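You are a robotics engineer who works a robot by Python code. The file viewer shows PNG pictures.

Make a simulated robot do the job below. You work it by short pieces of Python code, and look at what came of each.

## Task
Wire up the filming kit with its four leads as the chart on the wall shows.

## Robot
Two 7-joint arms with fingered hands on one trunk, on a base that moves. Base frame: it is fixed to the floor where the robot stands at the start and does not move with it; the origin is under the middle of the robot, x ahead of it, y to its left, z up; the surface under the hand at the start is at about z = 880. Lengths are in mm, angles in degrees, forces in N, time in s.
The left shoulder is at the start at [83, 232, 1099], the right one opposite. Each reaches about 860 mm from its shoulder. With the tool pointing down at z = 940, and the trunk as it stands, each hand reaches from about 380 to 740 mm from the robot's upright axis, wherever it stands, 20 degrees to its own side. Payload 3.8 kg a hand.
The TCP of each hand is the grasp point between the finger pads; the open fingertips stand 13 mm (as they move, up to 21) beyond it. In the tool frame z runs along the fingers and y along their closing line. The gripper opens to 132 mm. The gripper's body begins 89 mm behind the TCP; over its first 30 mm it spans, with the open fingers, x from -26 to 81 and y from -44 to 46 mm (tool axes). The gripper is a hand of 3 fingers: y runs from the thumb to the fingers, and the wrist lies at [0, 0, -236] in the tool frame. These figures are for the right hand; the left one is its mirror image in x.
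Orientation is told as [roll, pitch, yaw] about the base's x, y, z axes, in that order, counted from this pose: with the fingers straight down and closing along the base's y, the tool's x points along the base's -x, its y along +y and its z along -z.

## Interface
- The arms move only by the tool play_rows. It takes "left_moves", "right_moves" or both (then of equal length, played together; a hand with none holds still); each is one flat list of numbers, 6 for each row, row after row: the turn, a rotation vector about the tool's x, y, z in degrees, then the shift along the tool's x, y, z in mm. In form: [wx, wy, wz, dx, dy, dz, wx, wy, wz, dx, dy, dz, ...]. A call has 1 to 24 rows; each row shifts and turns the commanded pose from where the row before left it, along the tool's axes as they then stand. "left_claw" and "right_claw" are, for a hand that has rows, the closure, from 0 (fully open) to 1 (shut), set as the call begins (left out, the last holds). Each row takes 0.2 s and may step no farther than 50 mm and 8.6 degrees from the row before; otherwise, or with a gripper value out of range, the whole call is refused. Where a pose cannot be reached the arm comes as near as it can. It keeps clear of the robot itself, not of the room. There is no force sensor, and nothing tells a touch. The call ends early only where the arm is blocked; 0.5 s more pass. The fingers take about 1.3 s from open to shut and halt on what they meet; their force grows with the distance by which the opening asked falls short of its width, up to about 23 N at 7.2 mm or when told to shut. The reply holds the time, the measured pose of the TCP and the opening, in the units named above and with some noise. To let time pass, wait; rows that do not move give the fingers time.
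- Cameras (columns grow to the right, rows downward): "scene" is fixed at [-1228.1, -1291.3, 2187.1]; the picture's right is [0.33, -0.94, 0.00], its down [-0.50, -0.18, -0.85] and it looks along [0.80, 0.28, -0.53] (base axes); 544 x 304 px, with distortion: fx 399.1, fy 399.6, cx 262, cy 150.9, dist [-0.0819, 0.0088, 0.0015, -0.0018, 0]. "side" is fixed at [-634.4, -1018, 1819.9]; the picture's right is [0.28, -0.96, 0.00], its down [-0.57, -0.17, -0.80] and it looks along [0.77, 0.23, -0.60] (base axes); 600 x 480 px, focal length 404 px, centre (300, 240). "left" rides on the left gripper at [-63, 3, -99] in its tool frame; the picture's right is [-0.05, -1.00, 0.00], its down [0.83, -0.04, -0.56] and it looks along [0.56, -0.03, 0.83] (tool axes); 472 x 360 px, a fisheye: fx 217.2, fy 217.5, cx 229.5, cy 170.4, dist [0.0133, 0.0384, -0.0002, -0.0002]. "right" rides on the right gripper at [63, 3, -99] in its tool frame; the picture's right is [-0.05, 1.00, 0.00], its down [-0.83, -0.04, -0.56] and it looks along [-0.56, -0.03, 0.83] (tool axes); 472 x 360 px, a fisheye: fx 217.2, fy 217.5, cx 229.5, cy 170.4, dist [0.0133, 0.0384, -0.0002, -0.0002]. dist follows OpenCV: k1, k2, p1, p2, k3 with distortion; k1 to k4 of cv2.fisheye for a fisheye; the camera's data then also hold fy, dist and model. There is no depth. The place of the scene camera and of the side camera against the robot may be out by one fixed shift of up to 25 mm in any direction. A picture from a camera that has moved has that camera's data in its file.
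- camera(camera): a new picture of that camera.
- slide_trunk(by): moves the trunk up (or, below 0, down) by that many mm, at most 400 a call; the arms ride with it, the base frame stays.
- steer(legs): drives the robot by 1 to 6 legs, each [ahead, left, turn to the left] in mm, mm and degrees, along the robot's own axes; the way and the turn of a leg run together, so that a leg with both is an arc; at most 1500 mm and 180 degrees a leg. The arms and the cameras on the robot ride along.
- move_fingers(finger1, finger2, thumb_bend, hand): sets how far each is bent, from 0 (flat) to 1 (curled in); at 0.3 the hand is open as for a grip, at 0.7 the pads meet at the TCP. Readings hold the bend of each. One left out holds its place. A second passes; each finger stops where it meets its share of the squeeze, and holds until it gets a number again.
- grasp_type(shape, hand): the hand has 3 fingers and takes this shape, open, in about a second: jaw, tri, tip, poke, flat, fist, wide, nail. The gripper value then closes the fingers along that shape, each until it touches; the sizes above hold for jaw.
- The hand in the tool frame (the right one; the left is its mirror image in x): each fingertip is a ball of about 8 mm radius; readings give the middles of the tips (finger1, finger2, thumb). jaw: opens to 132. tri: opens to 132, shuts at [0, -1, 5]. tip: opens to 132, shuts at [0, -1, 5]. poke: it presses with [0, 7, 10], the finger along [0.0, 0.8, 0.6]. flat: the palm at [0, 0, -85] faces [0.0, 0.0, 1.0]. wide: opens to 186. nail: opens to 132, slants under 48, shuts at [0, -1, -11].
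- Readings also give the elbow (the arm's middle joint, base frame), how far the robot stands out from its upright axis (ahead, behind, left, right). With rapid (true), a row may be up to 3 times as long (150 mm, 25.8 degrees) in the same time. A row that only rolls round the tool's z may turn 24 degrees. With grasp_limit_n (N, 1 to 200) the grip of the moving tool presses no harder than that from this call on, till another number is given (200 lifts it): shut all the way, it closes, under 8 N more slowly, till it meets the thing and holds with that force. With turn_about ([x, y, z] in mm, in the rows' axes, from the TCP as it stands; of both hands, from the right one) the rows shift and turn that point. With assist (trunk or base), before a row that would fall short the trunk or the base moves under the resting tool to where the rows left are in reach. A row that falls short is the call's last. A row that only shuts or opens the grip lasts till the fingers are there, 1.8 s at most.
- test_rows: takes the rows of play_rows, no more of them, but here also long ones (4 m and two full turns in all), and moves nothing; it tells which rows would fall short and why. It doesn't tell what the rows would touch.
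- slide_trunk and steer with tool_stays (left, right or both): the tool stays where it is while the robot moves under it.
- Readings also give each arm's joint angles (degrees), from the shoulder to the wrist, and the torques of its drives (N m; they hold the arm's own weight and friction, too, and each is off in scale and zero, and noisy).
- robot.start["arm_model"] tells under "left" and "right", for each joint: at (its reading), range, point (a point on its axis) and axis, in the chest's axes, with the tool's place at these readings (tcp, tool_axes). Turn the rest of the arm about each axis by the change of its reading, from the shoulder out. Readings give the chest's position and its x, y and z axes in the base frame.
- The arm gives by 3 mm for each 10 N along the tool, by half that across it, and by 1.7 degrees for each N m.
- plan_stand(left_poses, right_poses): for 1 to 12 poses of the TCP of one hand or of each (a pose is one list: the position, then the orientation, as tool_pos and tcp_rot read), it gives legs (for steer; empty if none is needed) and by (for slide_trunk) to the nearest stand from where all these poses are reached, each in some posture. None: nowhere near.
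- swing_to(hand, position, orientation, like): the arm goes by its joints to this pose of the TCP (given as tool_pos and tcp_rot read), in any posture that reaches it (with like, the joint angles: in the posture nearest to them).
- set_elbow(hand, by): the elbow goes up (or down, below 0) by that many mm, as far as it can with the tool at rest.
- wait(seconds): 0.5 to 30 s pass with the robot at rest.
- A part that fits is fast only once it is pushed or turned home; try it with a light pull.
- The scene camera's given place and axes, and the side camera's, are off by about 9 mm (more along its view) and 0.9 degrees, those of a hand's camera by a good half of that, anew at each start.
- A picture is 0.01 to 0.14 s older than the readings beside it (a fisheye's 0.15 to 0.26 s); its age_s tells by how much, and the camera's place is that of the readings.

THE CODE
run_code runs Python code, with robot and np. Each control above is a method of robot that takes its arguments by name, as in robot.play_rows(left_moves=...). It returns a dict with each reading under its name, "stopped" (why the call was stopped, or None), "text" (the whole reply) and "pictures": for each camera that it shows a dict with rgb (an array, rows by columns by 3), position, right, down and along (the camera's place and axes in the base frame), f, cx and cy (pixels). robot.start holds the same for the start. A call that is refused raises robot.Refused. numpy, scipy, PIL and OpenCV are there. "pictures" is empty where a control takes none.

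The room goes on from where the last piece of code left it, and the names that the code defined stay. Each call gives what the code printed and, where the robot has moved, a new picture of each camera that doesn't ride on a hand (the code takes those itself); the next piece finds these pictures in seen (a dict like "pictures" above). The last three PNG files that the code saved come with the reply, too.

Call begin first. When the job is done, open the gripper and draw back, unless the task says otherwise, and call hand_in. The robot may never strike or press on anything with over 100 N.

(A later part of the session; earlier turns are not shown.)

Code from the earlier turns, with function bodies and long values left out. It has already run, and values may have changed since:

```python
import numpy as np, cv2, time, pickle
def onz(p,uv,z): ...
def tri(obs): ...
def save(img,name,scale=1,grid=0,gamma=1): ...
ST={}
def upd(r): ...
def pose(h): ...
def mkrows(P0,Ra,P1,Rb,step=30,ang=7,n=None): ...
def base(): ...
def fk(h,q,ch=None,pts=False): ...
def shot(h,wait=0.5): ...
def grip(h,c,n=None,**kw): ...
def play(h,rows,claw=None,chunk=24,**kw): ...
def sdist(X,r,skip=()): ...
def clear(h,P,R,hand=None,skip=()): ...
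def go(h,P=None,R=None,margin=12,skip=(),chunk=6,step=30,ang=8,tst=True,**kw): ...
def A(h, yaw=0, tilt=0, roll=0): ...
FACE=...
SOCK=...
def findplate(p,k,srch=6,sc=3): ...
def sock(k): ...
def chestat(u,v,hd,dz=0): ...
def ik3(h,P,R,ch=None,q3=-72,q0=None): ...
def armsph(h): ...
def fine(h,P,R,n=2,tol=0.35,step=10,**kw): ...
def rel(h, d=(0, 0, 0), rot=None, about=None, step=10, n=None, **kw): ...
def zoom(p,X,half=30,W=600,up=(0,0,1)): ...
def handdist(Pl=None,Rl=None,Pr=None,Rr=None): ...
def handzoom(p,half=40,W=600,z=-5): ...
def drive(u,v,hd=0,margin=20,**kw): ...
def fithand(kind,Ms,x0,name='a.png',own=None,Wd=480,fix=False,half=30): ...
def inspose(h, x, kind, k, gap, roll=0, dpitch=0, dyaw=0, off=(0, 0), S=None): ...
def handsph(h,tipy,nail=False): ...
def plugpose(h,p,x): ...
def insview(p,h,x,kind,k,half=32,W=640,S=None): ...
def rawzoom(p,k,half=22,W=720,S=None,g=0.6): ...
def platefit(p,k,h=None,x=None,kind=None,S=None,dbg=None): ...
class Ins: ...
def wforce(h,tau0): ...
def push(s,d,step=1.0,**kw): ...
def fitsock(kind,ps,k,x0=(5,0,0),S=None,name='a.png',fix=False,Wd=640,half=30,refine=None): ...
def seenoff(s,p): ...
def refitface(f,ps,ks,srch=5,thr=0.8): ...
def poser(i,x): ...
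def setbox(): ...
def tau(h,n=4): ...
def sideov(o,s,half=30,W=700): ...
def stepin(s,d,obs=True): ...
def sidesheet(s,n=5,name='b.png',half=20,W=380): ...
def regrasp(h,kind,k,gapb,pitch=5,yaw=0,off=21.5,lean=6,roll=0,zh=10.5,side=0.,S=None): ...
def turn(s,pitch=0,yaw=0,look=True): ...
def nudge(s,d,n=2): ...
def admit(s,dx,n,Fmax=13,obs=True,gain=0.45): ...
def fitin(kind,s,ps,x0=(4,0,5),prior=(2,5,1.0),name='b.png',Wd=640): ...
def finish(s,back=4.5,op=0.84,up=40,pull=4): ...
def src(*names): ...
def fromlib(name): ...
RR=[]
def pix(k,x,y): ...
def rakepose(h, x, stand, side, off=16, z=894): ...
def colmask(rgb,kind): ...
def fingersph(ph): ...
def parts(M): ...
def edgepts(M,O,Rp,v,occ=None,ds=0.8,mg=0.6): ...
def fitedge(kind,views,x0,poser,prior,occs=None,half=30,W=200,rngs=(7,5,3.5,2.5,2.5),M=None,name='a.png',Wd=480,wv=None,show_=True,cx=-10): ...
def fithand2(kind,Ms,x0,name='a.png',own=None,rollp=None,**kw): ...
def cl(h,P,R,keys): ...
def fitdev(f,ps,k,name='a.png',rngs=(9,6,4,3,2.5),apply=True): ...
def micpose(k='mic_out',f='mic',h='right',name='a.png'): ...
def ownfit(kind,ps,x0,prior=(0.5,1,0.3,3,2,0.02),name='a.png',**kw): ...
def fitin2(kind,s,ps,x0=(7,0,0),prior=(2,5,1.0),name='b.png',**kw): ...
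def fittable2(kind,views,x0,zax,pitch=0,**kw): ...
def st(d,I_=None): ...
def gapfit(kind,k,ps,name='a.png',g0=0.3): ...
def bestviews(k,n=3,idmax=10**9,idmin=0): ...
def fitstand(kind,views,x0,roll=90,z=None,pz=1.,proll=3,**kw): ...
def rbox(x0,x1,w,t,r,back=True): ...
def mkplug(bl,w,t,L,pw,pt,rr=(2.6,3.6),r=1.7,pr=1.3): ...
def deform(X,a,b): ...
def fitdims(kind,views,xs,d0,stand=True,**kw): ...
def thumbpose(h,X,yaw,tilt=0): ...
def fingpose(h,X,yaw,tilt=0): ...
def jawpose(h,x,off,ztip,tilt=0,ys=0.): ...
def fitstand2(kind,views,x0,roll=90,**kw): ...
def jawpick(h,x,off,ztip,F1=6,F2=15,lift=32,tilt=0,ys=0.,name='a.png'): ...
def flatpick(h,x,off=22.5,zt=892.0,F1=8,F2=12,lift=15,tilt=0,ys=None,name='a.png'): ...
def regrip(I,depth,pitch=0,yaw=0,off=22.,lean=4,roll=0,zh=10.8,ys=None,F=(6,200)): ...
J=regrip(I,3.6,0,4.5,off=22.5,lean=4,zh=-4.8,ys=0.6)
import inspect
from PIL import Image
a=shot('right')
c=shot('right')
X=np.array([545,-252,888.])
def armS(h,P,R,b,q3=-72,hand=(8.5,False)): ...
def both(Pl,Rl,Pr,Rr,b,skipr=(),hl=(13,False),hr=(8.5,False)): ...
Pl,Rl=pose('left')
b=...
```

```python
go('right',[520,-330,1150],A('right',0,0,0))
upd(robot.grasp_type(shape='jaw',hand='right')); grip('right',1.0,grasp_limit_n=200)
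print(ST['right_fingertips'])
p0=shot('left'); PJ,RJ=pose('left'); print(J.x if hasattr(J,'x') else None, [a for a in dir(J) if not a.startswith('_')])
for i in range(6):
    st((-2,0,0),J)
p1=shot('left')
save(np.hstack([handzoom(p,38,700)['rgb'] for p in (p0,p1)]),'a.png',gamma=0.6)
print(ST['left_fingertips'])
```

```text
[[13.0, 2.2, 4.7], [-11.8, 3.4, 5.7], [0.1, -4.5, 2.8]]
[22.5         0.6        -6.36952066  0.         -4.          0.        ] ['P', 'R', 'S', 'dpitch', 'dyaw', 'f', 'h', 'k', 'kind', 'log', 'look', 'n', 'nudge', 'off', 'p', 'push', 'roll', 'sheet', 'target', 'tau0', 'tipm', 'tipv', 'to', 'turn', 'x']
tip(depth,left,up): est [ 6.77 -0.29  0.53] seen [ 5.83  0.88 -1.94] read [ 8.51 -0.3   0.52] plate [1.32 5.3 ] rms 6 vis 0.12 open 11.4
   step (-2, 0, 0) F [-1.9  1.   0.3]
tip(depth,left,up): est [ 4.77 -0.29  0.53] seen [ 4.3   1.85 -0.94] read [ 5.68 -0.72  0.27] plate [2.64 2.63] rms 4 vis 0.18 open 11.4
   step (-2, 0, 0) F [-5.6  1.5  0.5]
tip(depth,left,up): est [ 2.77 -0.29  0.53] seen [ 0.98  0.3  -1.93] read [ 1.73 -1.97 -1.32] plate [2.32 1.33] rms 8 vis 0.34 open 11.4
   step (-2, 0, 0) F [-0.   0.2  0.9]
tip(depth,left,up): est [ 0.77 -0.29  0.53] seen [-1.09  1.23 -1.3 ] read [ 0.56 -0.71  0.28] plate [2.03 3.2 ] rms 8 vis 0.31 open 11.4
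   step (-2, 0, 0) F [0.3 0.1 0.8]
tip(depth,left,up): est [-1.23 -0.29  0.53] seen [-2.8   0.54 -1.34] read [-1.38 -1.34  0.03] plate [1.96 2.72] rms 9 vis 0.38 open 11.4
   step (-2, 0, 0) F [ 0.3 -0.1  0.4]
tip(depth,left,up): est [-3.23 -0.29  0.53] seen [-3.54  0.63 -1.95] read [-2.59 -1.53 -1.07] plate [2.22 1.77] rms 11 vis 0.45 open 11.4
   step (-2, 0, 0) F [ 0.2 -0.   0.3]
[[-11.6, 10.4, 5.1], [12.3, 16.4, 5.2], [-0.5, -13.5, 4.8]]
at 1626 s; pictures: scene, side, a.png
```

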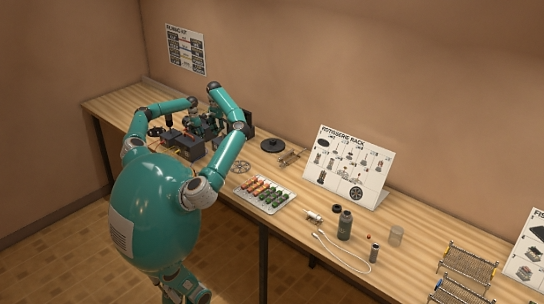

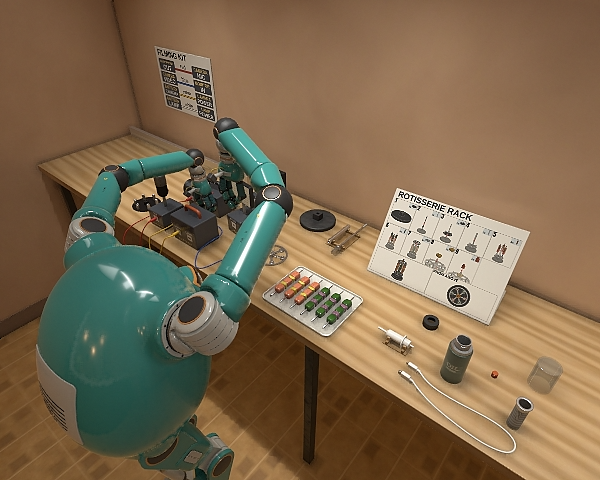

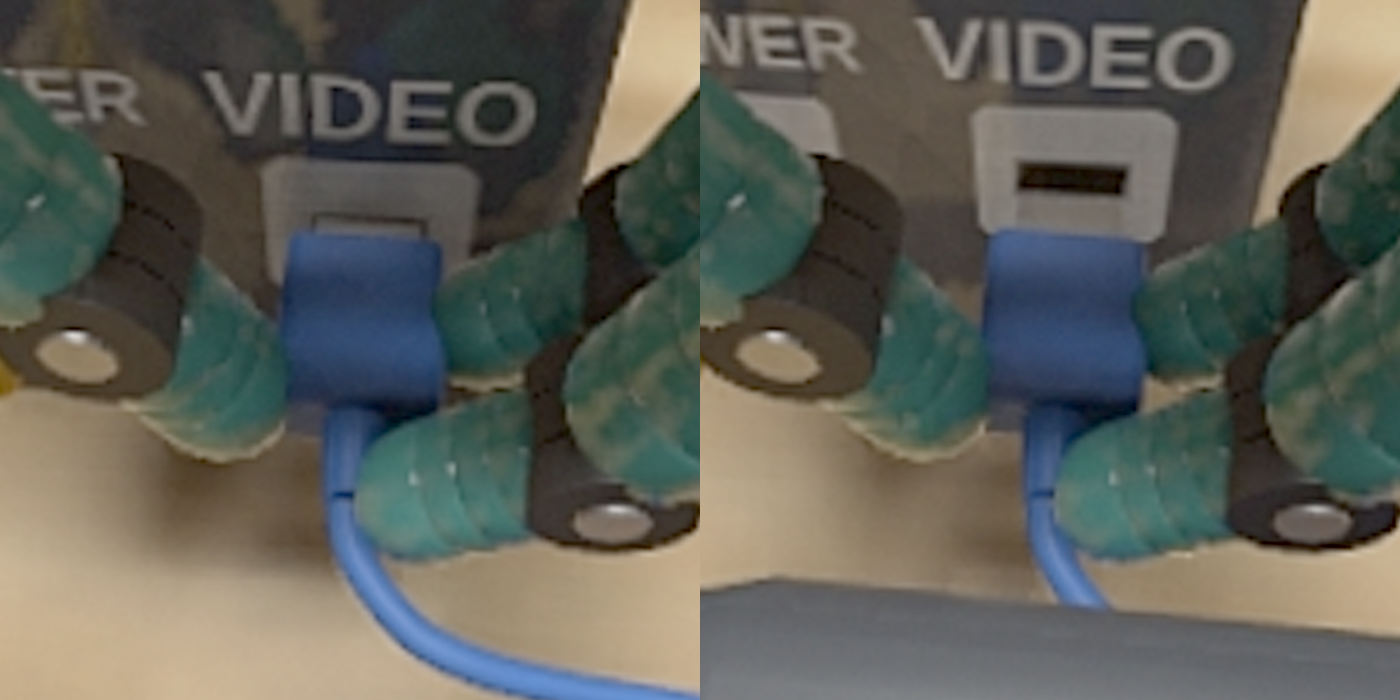

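```python
rel('left',[-3,0,55],step=10)
print(go('right',[610,-440,1080],A('right',0,0,-15)))
Pl,Rl=pose('left'); Pr,Rr=pose('right')
for b in [(75,-438,0),(110,-340,3),(145,-240,7),(178,-140,10)]:
    print(b,both(Pl,Rl,Pr,Rr,b))
```

```text
(160.8, 'skew', [0, -1, 4])
(75, -438, 0) {'ql': [90, 76, -72, 69, 97, -87, -75], 'el': np.float64(0.0), 'qr': [111, 41, -72, 75, 109, -85, -31], 'er': np.float64(0.0), 'd': 353, 'al': (85, 'michead'), 'ar': (292, 'skew')}
(110, -340, 3) {'ql': [93, 71, -72, 87, 95, -87, -56], 'el': np.float64(0.0), 'qr': [107, 64, -72, 96, 113, -84, -31], 'er': np.float64(0.0), 'd': 353, 'al': (66, 'michead'), 'ar': (294, 'skew')}
(145, -240, 7) {'ql': [97, 60, -72, 95, 94, -88, -40], 'el': np.float64(0.0), 'qr': [102, 88, -72, 109, 118, -83, -38], 'er': np.float64(0.0), 'd': 353, 'al': (56, 'michead'), 'ar': (297, 'skew')}
(178, -140, 10) {'ql': [101, 46, -72, 98, 92, -89, -25], 'el': np.float64(0.0), 'qr': [97, 110, -72, 113, 122, -85, -53], 'er': np.float64(0.0), 'd': 353, 'al': (54, 'michead'), 'ar': (283, 'table')}
at 1631 s; pictures: scene, side
```

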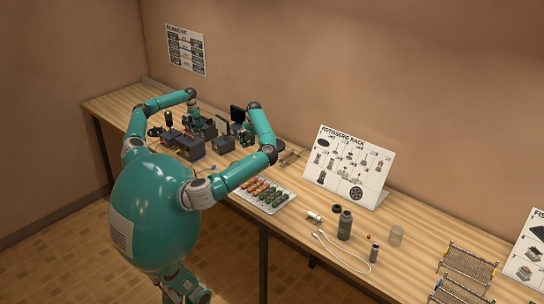

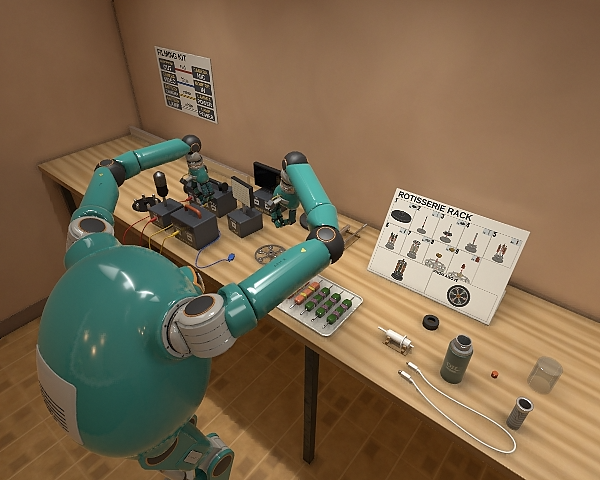

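```python
go('right',[640,-400,1090],A('right',0,0,-15))
for b in [(120,-300,4),(172,-140,10)]:
    r=drive(*b,tool_stays='both'); print(base(),pose('left')[0].round(1),pose('right')[0].round(1),np.round(ST['left_joint angles']),np.round(ST['right_joint angles']),sdist(*armsph('left')),sdist(*armsph('right')))
```

```text
[ 125.54332344 -302.92758861    3.8       ] [641.1   0.2 985.1] [ 638.6 -399.8 1089.9] [ 90.  66. -66.  90.  92. -90. -50.] [ 98.  59. -58.  90. 106. -94. -30.] (np.float64(56.08507313580766), 'michead', np.int64(21)) (np.float64(262.6463889142313), 'skew', np.int64(11))
[ 168.08077769 -137.99558751    9.9       ] [643.2  -1.6 984.8] [ 636.2 -401.  1089.8] [ 98.  42. -68.  93.  90. -92. -28.] [ 80.  96. -49. 106. 117. -91. -45.] (np.float64(45.570455402399645), 'michead', np.int64(19)) (np.float64(281.3186843479042), 'skew', np.int64(6))
at 1642 s; pictures: scene, side
```

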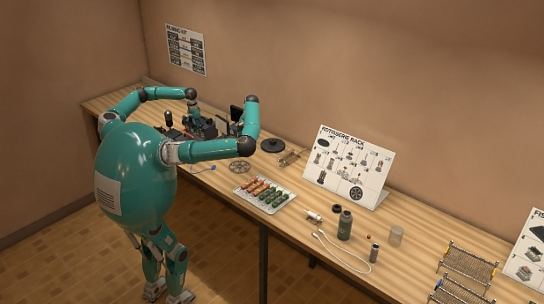

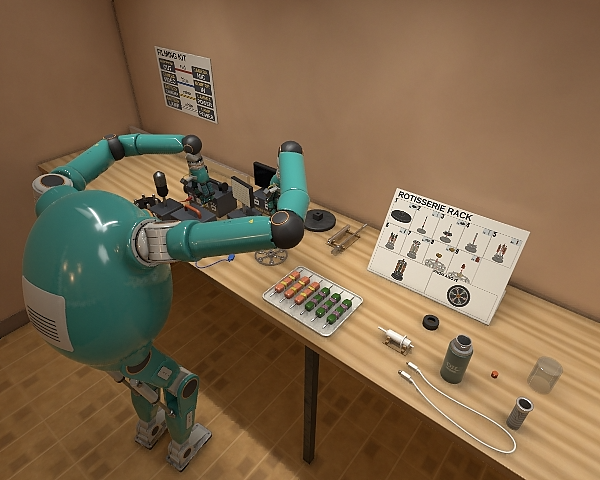

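```python
upd(robot.set_elbow(hand='left',by=40)); print(np.round(ST['left_joint angles']),sdist(*armsph('left')),pose('left')[0].round(1))
Rr=A('right',0,0,-30)
V=[]
for P in [[795,-330,1070],[800,-120,1070],[812,5,1035]]:
    print(go('right',P,Rr),handdist(),np.round(ST['right_joint angles']),sdist(*armsph('right')))
    V.append(shot('right'))
Image.fromarray(np.hstack([p['rgb'] for p in V[1:]]).astype(np.uint8)).resize((1888,720),Image.LANCZOS).rotate(180).save('a.png')
```

```text
[104.  44. -78.  93.  95. -85. -28.] (np.float64(63.7275994877307), 'michead', np.int64(22)) [643.   -1.8 984.5]
(103.1, 'panel', [12, 48, -41]) 287.0 [ 86.  67. -52.  63. 112. -91. -61.] (np.float64(201.39563172205567), 'wall', np.int64(27))
(51.7, 'panel', [63, -4, -101]) 134.0 [ 96.  45. -57.  58. 106. -83. -45.] (np.float64(124.0537108861727), 'panel', np.int64(22))
(32.9, 'panel', [63, -4, -101]) 65.8 [103.  19. -58.  27. 101. -80. -53.] (np.float64(72.23029712224418), 'panel', np.int64(20))
at 1654 s; pictures: scene, side, a.png
```

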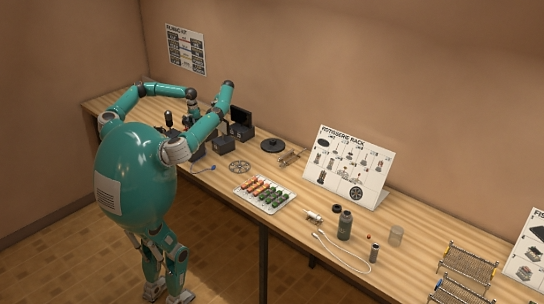

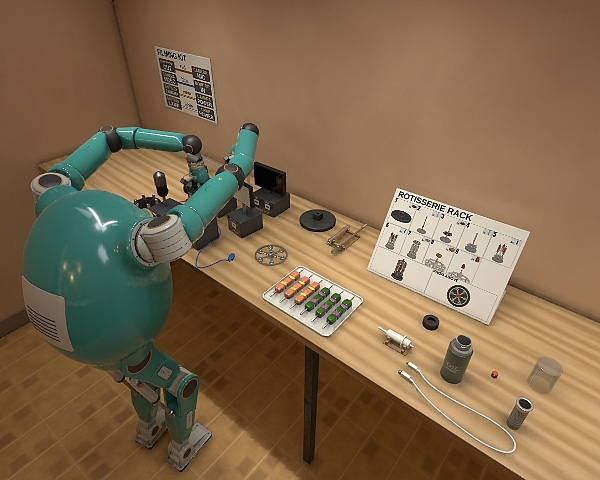

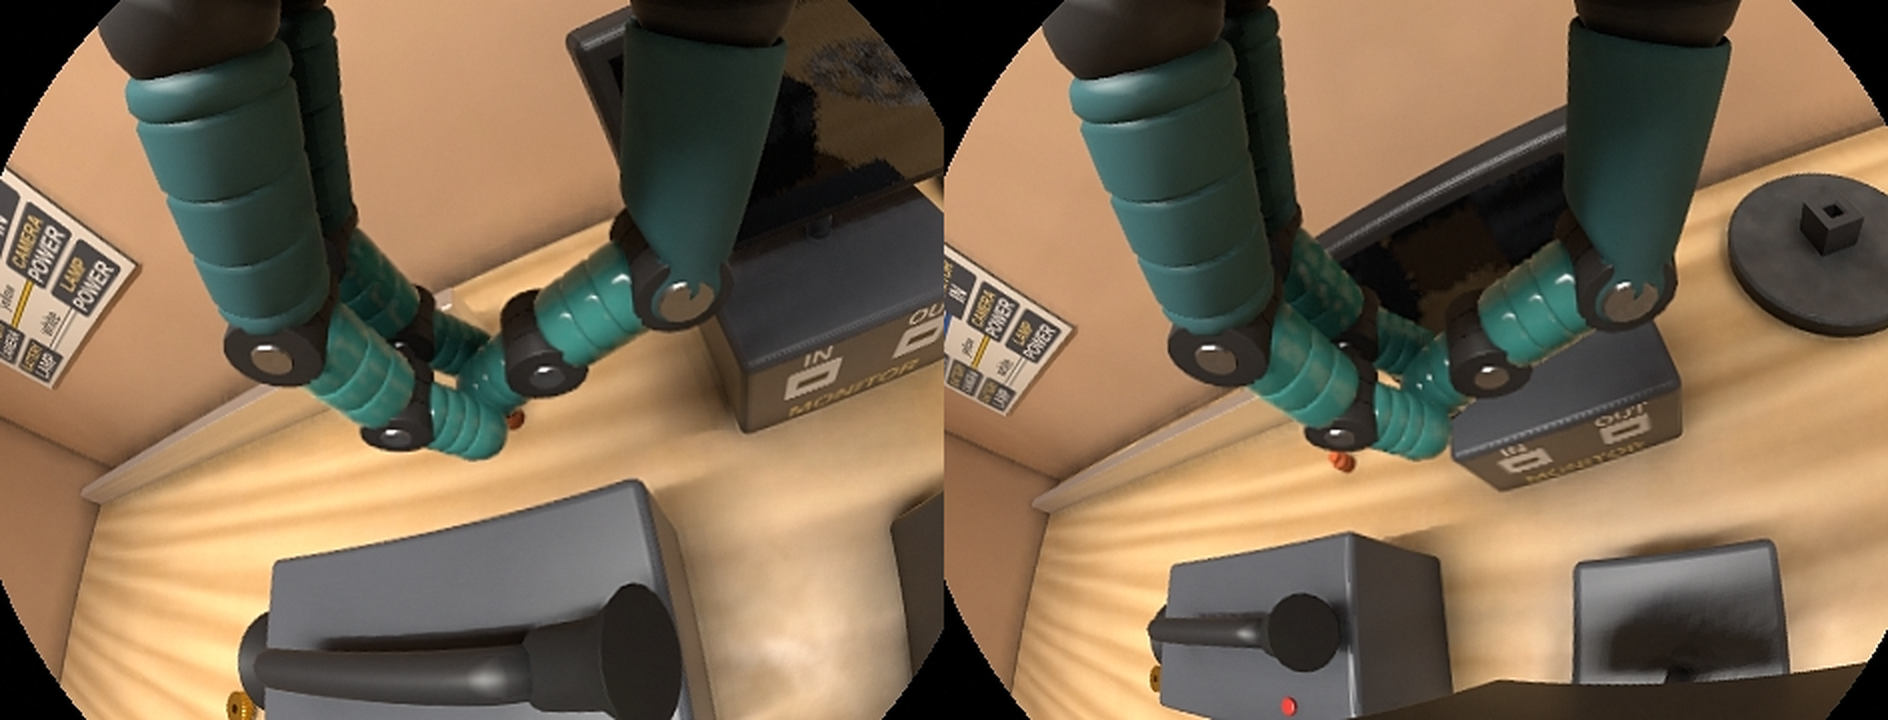

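```python
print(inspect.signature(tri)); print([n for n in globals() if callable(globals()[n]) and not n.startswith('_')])
try:
    print(tri([(V[2],151.5,119.5),(V[1],267.5,93)]))
    print(tri([(V[2],(944-274)/2-.5,(720-562)/2-.5),(V[1],(1888-1171)/2-.5,(720-565)/2-.5)]))
except Exception as e: print('ERR',e)
```

```text
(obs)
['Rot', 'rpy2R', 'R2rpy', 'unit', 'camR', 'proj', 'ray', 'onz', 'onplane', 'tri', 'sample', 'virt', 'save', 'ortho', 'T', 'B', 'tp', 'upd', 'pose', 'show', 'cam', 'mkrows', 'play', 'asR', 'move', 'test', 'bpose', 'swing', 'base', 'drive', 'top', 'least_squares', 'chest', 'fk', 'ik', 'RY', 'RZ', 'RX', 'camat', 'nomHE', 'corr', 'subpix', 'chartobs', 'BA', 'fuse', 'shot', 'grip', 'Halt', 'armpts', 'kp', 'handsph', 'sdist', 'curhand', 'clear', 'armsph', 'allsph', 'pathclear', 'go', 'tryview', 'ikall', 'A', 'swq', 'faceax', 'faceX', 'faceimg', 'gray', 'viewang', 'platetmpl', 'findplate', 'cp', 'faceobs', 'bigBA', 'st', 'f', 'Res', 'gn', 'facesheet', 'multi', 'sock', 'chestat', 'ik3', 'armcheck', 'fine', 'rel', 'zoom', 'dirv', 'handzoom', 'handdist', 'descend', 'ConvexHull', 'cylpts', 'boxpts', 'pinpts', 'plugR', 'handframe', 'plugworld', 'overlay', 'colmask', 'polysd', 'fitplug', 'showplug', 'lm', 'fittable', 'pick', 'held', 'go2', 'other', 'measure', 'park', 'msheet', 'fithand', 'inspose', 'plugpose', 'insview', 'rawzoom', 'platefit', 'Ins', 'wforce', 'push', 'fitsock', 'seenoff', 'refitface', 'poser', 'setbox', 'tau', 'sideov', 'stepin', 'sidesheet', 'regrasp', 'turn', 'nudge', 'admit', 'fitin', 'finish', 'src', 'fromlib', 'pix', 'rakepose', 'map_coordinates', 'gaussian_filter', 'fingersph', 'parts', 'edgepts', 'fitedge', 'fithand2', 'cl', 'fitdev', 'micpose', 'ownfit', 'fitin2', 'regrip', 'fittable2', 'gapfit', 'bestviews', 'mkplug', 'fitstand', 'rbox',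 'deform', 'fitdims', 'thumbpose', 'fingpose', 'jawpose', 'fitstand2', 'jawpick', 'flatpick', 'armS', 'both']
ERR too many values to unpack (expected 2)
at 1654 s; pictures: none, as the robot has not moved
```

```python
print(tri([(V[2],(151.5,119.5)),(V[1],(267.5,93))]))
print(tri([(V[2],((944-274)/2-.5,(720-562)/2-.5)),(V[1],((1888-1171)/2-.5,(720-565)/2-.5))]))
print(onz(V[2],(151.5,119.5),981))
for z in (975,965,955):
  for u in (822,818,814):
    print(u,z,cl('right',[u,10,z],Rr,['cam','camh','scr','mon','panel']))
```

```text
(array([795.45213831, -20.01112019, 976.3815772 ]), [0.35, 0.22])
(array([788.30189965, 169.01087445, 977.19063354]), [0.36, 0.25])
[793.70979336 -20.62774824 981.        ]
822 975 {'cam': 8.7, 'camh': 20.8, 'scr': 8.9, 'mon': 24.4, 'panel': 50.8}
818 975 {'cam': 4.7, 'camh': 20.2, 'scr': 12.9, 'mon': 25.7, 'panel': 49.0}
814 975 {'cam': 0.7, 'camh': 20.1, 'scr': 16.8, 'mon': 27.3, 'panel': 47.3}
822 965 {'cam': 8.2, 'camh': 11.8, 'scr': 8.9, 'mon': 16.9, 'panel': 50.8}
818 965 {'cam': 4.2, 'camh': 11.0, 'scr': 12.9, 'mon': 18.5, 'panel': 49.0}
814 965 {'cam': 0.3, 'camh': 10.8, 'scr': 16.8, 'mon': 20.5, 'panel': 47.3}
822 955 {'cam': 8.1, 'camh': 4.1, 'scr': 8.9, 'mon': 11.4, 'panel': 50.8}
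818 955 {'cam': 4.1, 'camh': 2.8, 'scr': 12.9, 'mon': 13.3, 'panel': 49.0}
814 955 {'cam': 0.1, 'camh': 2.5, 'scr': 16.8, 'mon': 15.8, 'panel': 47.3}
at 1654 s; pictures: none, as the robot has not moved
```

```python
go('right',[822,12,1000],Rr,margin=5); go('right',[822,12,966],Rr,margin=5,step=8)
a=shot('right'); TR0=tau('right'); print(pose('right')[0],a['toolf'][0],sdist(*armsph('right')))
PR,RR=pose('right')
def rnudge(d,h='right'):
    global PR
    Pn=PR+np.asarray(d,float); play(h,mkrows(PR,RR,Pn,RR,1.5,1.0)); PR=Pn; upd(robot.wait(seconds=0.5)); f=wforce(h,TR0); print('   R',PR.round(1),'read',pose(h)[0].round(1),'F',f.round(1)); return f
for i in range(9):
    f=rnudge([-1.2,0,0])
    if f[0]<-2.5: break
b=shot('right',0)
save(np.hstack([handzoom(p,60,700)['rgb'] for p in (a,b)]),'a.png',gamma=0.7)
```

```text
Traceback (most recent call last):
  File "code214", line 1, in <module>
    go('right',[822,12,1000],Rr,margin=5); go('right',[822,12,966],Rr,margin=5,step=8)
    ~~^^^^^^^^^^^^^^^^^^^^^^^^^^^^^^^^^^^
Halt: right hand would fall short: row 1 (row 1: the arm is stretched; short by 6.0 mm and 0.0 degrees; the last pose is in reach with the trunk moved by -50.0 mm; with assist the robot looks for a place from which the rows are in reach)
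right fingertips at the last pose, as now bent (base frame): [[751.0, -303.0, 997.0], [773.0, -312.0, 997.0], [761.0, -312.0, 996.0]]
at 1656 s; pictures: scene, side
```

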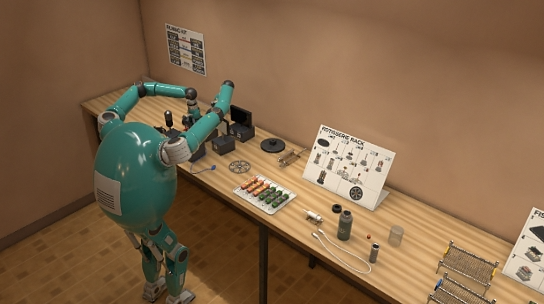

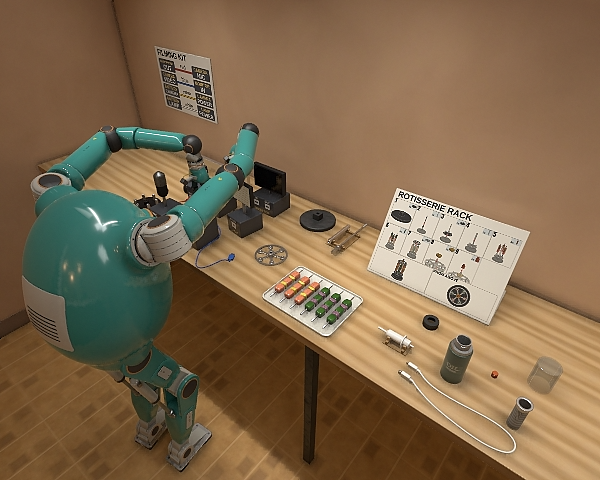

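```python
r=drive(180,-95,10,tool_stays='both'); print(base(),pose('left')[0].round(1),pose('right')[0].round(1),np.round(ST['left_joint angles']),np.round(ST['right_joint angles']),sdist(*armsph('left')),sdist(*armsph('right')))
go('right',[822,12,1000],Rr,margin=5); go('right',[822,12,966],Rr,margin=5,step=8)
a=shot('right'); TR0=tau('right'); print(pose('right')[0],a['toolf'][0],sdist(*armsph('right')),np.round(ST['right_joint angles']))
PR,RR=pose('right')
def rnudge(d,h='right'):
    global PR
    Pn=PR+np.asarray(d,float); play(h,mkrows(PR,RR,Pn,RR,1.5,1.0)); PR=Pn; upd(robot.wait(seconds=0.5)); f=wforce(h,TR0); print('   R',PR.round(1),'read',pose(h)[0].round(1),'F',f.round(1)); return f
for i in range(9):
    f=rnudge([-1.2,0,0])
    if f[0]<-2.5: break
b=shot('right',0)
save(np.hstack([handzoom(p,60,700)['rgb'] for p in (a,b)]),'a.png',gamma=0.7)
```

```text
[179.59129366 -97.80295109   9.9       ] [643.3  -1.9 984.8] [ 811.5    6.3 1034.4] [105.  39. -78.  93.  95. -86. -23.] [ 99.  33. -60.  49. 103. -78. -44.] (np.float64(61.95025447317903), 'michead', np.int64(21)) (np.float64(63.08636850262039), 'panel', np.int64(19))
right pos [823.8  12.2 967.1] rpy [30.   0.1 -0. ] open 0.2 q [94, 28, -60, 43, 100, -74, -49] elb [ 586. -284. 1157.]
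base [180. -98.] 9.9 trunk [-463.0, 19.0] t 1663.0
Traceback (most recent call last):
  File "code215", line 2, in <module>
    go('right',[822,12,1000],Rr,margin=5); go('right',[822,12,966],Rr,margin=5,step=8)
                                           ~~^^^^^^^^^^^^^^^^^^^^^^^^^^^^^^^^^^^^^^^^^
Halt: arm near (np.float64(15.224335810740342), 'panel', np.int64(19))
at 1663 s; pictures: scene, side
```

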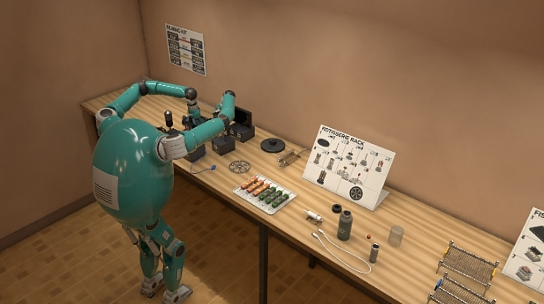

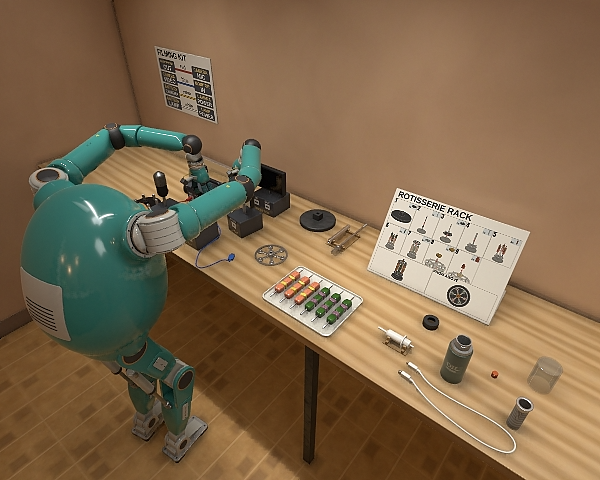

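```python
upd(robot.set_elbow(hand='right',by=30))
a=shot('right'); print(pose('right')[0],a['toolf'][0],sdist(*armsph('right')),np.round(ST['right_joint angles']),handdist())
PR,RR=pose('right')
def rnudge(d,h='right'):
    global PR
    Pn=PR+np.asarray(d,float); play(h,mkrows(PR,RR,Pn,RR,1.5,1.0)); PR=Pn; upd(robot.wait(seconds=0.5)); f=wforce(h,TR0); print('   R',PR.round(1),'read',pose(h)[0].round(1),'F',f.round(1)); return f
TR0=tau('right'); rnudge([-1,0,0]); TR0=tau('right')
for i in range(9):
    f=rnudge([-1.2,0,0])
    if f[0]<-2.5: break
b=shot('right',0)
save(np.hstack([handzoom(p,60,700)['rgb'] for p in (a,b)]),'a.png',gamma=0.7)
```

```text
[823.76789399  11.05019576 965.5       ] [823.84228037  11.61415983 966.50433825] (np.float64(30.366666944885694), 'panel', np.int64(21)) [100.  31. -78.  44. 117. -67. -51.] 73.4
   R [822.8  11.1 965.5] read [822.5  12.5 966.8] F [ 0.1  0.1 -0.4]
   R [821.6  11.1 965.5] read [821.6  10.9 964.7] F [ 0.   0.1 -0.2]
   R [820.4  11.1 965.5] read [819.6  12.7 965.1] F [ 0.1 -0.1  0.1]
   R [819.2  11.1 965.5] read [818.3  11.9 966. ] F [ 0.1  0.1 -0.2]
   R [818.   11.1 965.5] read [816.4  10.8 966.1] F [ 0.   0.3 -0.3]
   R [816.8  11.1 965.5] read [816.3  11.  966.1] F [0.  0.  0.2]
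   R [815.6  11.1 965.5] read [816.   11.  966.1] F [ 0.1  0.  -0. ]
   R [814.4  11.1 965.5] read [814.1  12.  966. ] F [-0.9 -0.4 -0.3]
   R [813.2  11.1 965.5] read [814.   11.9 965.8] F [-2.5 -0.2 -0.3]
at 1681 s; pictures: scene, side, a.png
```

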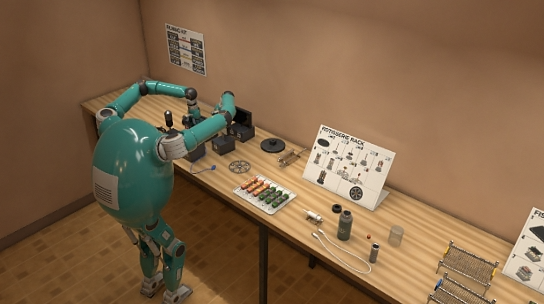

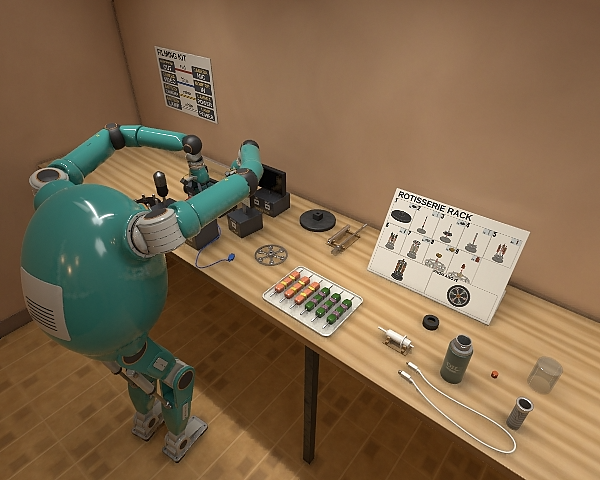

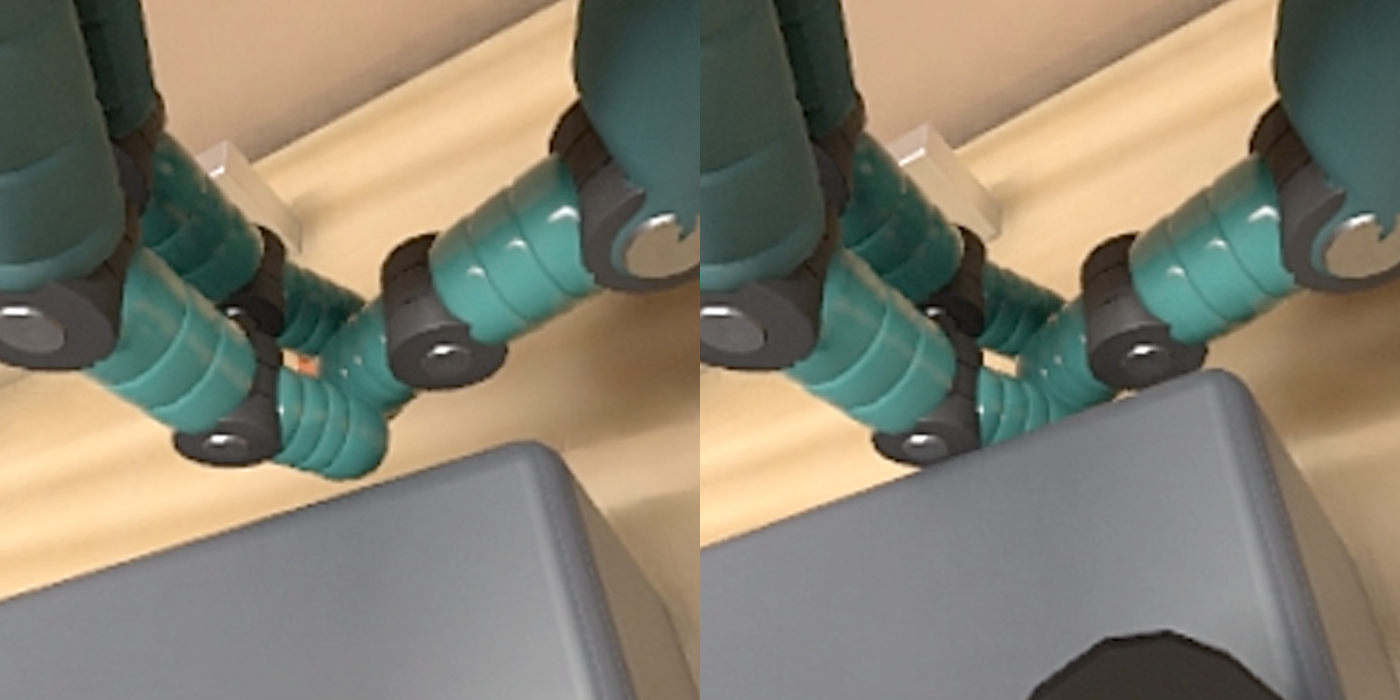

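```python
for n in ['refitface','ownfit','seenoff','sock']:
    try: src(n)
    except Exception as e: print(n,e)
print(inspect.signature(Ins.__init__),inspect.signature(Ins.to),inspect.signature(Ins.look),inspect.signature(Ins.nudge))
W=[shot('left')]
P,R=inspose('left',J.x,'blue','cam_vid',9,S=J.S)
print(P,clear('left',P,R),J.S,sock('cam_vid'))
rel('left',[0,0,-25],step=8); W.append(shot('left'))
fine('left',P,R,n=1,step=6); W.append(shot('left')); print(sdist(*armsph('left')),handdist(),wforce('right',TR0).round(1))
save(np.hstack([handzoom(p,45,600)['rgb'] for p in W]),'a.png',gamma=0.6)
```

```text
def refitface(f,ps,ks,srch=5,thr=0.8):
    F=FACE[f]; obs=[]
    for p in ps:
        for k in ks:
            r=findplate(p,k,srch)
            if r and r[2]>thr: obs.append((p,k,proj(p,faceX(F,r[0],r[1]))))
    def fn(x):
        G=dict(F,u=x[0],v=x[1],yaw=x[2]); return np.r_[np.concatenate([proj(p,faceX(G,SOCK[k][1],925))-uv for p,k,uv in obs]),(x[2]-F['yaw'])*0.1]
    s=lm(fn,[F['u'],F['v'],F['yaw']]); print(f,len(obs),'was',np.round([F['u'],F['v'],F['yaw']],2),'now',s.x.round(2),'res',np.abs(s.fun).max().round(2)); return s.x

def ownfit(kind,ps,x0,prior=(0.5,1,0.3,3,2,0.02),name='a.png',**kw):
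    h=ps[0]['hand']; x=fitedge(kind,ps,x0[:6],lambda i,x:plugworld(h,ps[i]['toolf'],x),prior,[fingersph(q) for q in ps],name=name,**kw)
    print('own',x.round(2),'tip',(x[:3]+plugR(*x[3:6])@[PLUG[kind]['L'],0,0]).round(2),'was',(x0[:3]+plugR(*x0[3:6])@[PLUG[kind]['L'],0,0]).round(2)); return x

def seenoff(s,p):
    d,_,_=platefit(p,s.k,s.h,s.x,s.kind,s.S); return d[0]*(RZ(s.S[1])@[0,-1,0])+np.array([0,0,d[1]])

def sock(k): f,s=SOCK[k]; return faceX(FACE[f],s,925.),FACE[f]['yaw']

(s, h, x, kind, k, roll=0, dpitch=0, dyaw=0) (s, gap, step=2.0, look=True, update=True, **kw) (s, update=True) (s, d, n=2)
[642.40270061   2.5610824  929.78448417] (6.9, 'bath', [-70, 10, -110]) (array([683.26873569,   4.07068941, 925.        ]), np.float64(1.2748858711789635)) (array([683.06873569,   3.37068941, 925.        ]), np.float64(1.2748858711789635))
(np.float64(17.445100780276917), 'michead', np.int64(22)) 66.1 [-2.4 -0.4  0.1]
at 1689 s; pictures: scene, side, a.png
```

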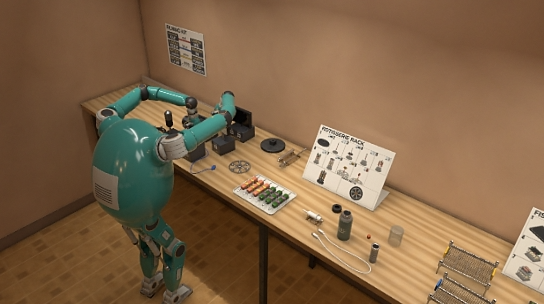

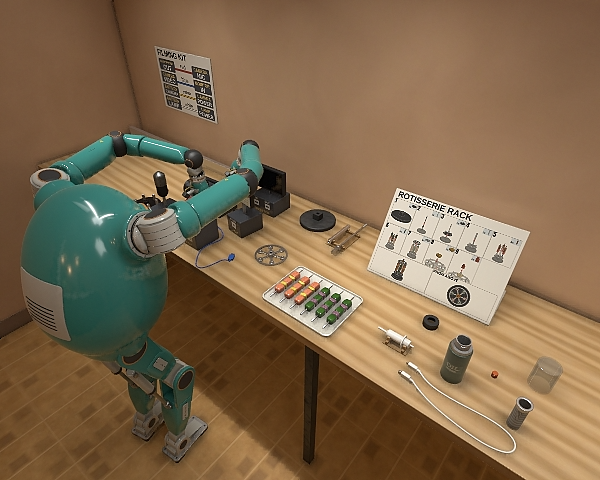

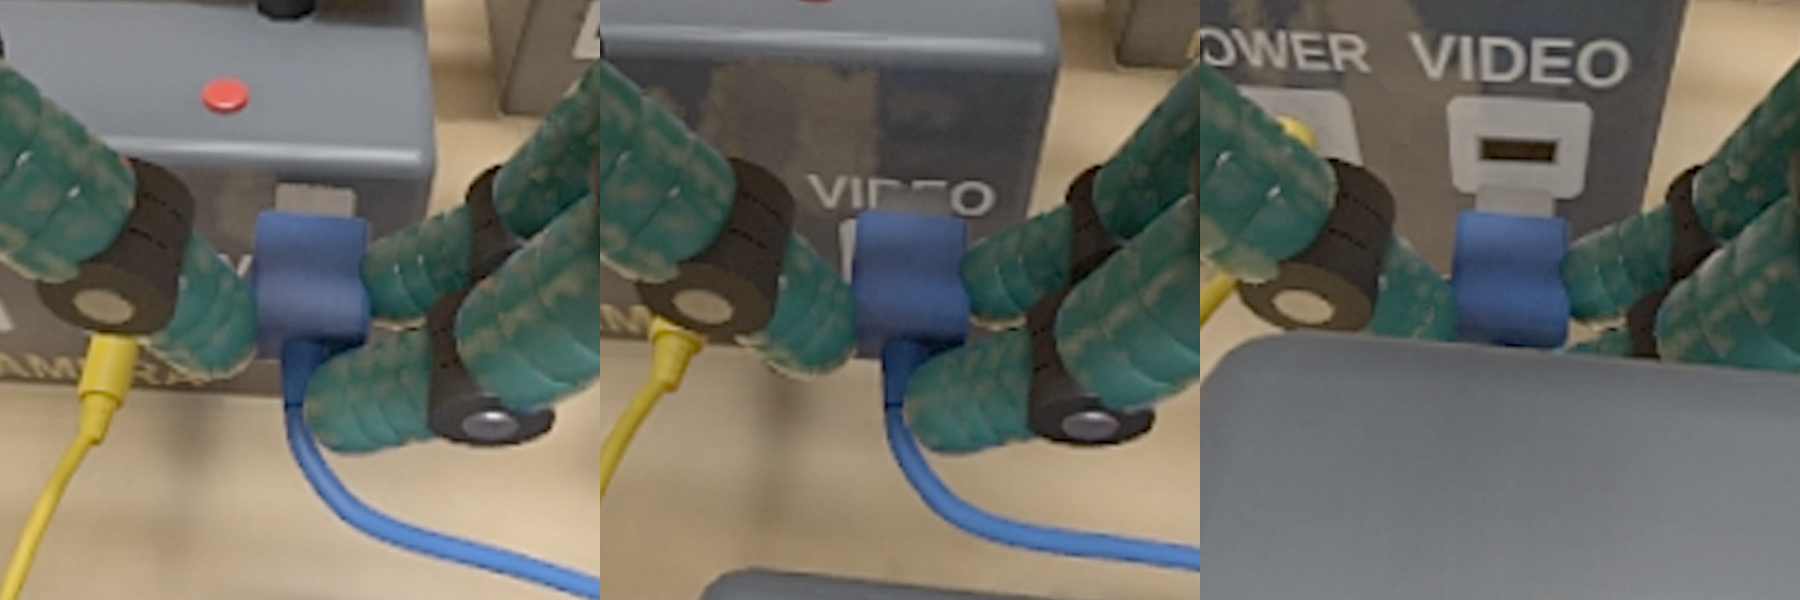

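```python
xo=ownfit('blue',W[:2],J.x,prior=(1.5,1,0.3,3,3,0.02),name='b.png')
FACE['cam'].update(u=FACE['cam']['u']+0.7,yaw=1.9,v=FACE['cam']['v']-1.0); setbox(); print(sock('cam_vid'))
print(findplate(W[2],'cam_vid',5), SOCK['cam_vid'])
K=Ins('left',xo,'blue','cam_vid'); K.look(); K.to(4); K.to(2); K.sheet()
```

```text
own [23.71 -0.2  -6.46  1.42 -0.21  0.  ] tip [32.71  0.02 -6.5 ] was [31.48  0.6  -7.  ]
(array([684.49098121,   2.39070514, 925.        ]), 1.9)
(np.float64(65.87501495140923), np.float64(925.5378829237421), 0.892870306968689) ('cam', np.float64(66.2242479528798))
tip(depth,left,up): est [-10.58  -0.25  -0.81] seen [-10.58  -0.25  -0.81] read [-10.34  -0.04  -0.52] plate [-0.2   0.49] rms 10 vis 0.66 open 11.4
tip(depth,left,up): est [-4.1   0.36  0.76] seen [-4.46  0.4   1.26] read [-3.54  1.07  2.14] plate [-0.65  1.86] rms 5 vis 0.38 open 11.4
tip(depth,left,up): est [-2.27  0.26 -0.43] seen [-2.12  0.32 -0.63] read [-1.68  0.11 -0.22] plate [0.22 0.87] rms 5 vis 0.41 open 11.4
at 1695 s; pictures: scene, side, b.png, a.png
```

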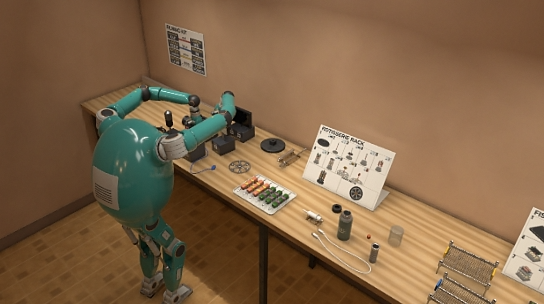

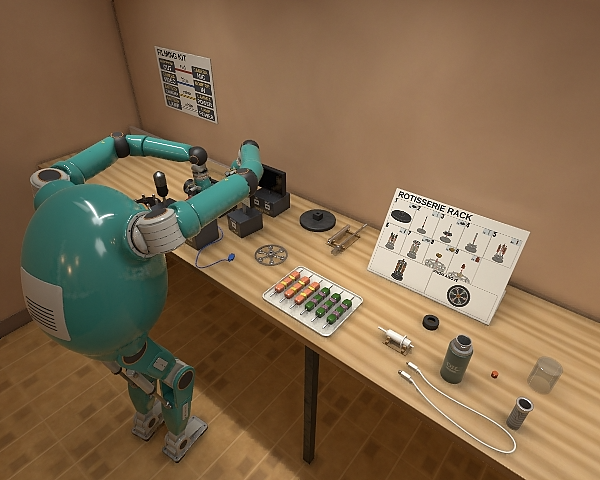

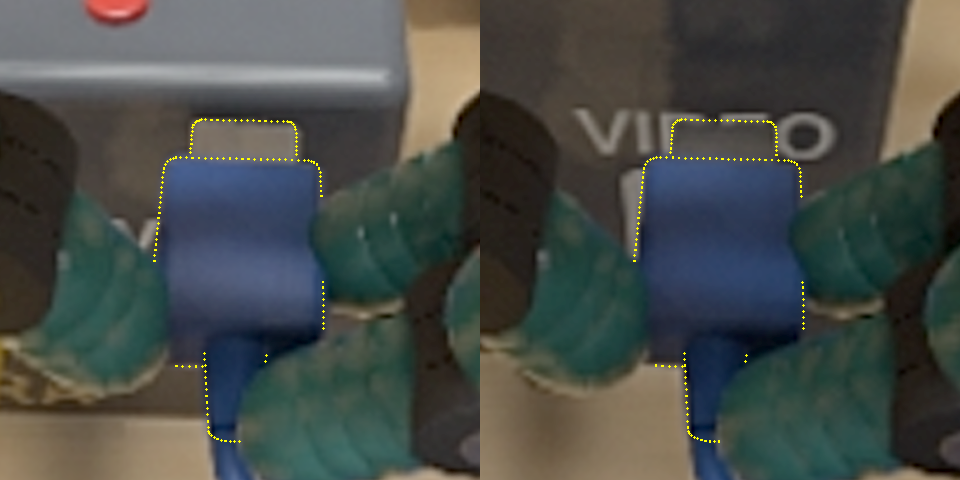

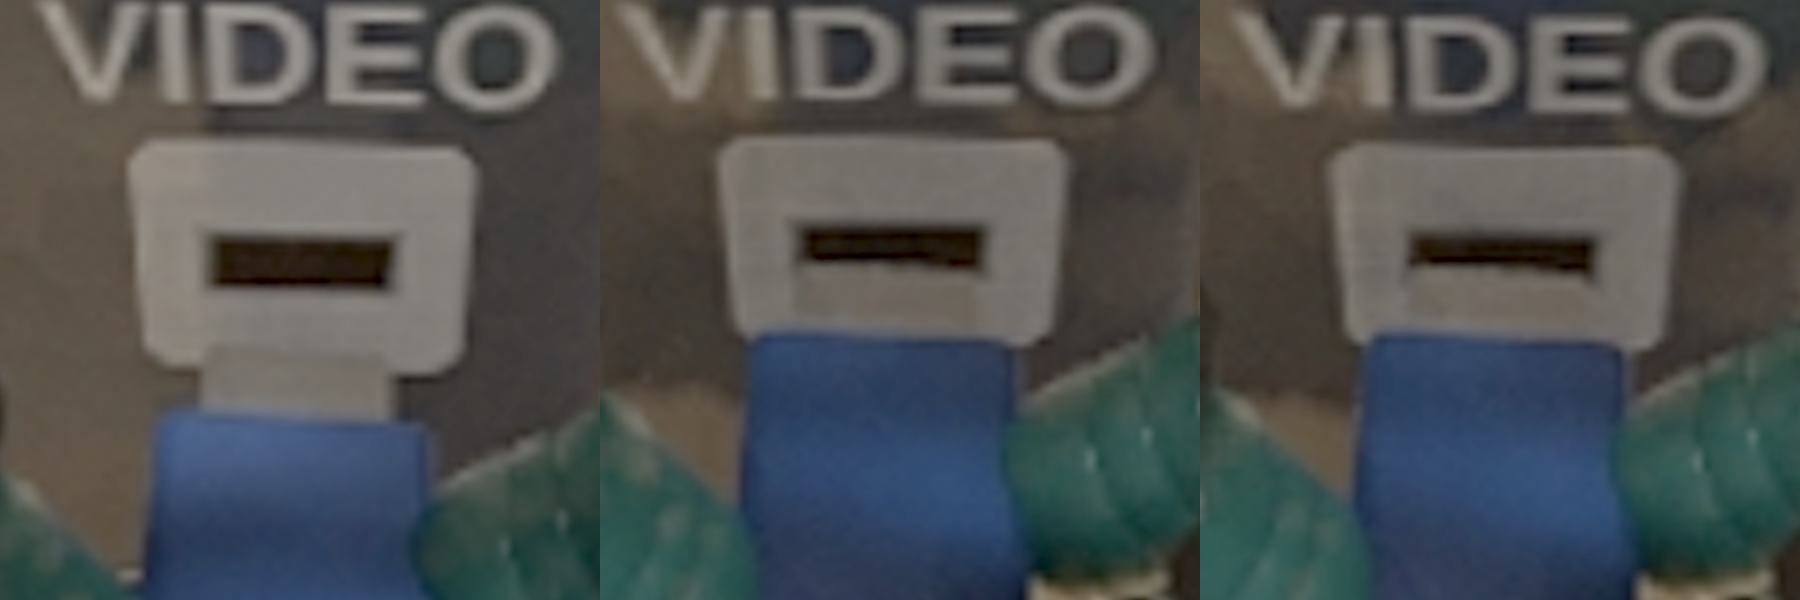

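```python
K.to(1.5,step=1); K.tau0=tau('left')
for i in range(5):
    st((1.2,0,0),K); print('      right F',wforce('right',TR0).round(1))
    if K.f[0]>6: break
K.sheet()
```

```text
tip(depth,left,up): est [-1.28 -0.39  0.3 ] seen [-1.37 -0.43  0.5 ] read [-0.71 -0.73  1.1 ] plate [0.32 1.31] rms 6 vis 0.35 open 11.4
tip(depth,left,up): est [-0.08 -0.39  0.3 ] seen [ 1.13  0.99 -0.29] read [1.82 0.47 0.32] plate [0.54 1.37] rms 5 vis 0.28 open 11.4
   step (1.2, 0, 0) F [-0.1 -0.   0. ]
      right F [-2.4 -0.2 -0.3]
tip(depth,left,up): est [ 1.12 -0.39  0.3 ] seen [1.63 1.04 1.28] read [ 2.64 -0.22  2.14] plate [1.29 2.  ] rms 5 vis 0.21 open 11.4
   step (1.2, 0, 0) F [ 1.4 -0.   0.2]
      right F [-2.5 -0.3 -0.1]
tip(depth,left,up): est [ 2.32 -0.39  0.3 ] seen [2.16 0.43 0.77] read [ 3.18 -0.41  1.64] plate [0.87 2.03] rms 5 vis 0.21 open 11.5
   step (1.2, 0, 0) F [ 2.5 -0.1  0.4]
      right F [-2.9 -0.4 -0.2]
tip(depth,left,up): est [ 3.52 -0.39  0.3 ] seen [2.29 0.37 0.6 ] read [ 3.33 -0.47  1.49] plate [0.87 2.06] rms 5 vis 0.21 open 11.5
   step (1.2, 0, 0) F [ 6.2  0.5 -0.1]
      right F [-3.2  0.   0.1]
at 1708 s; pictures: scene, side, a.png
```

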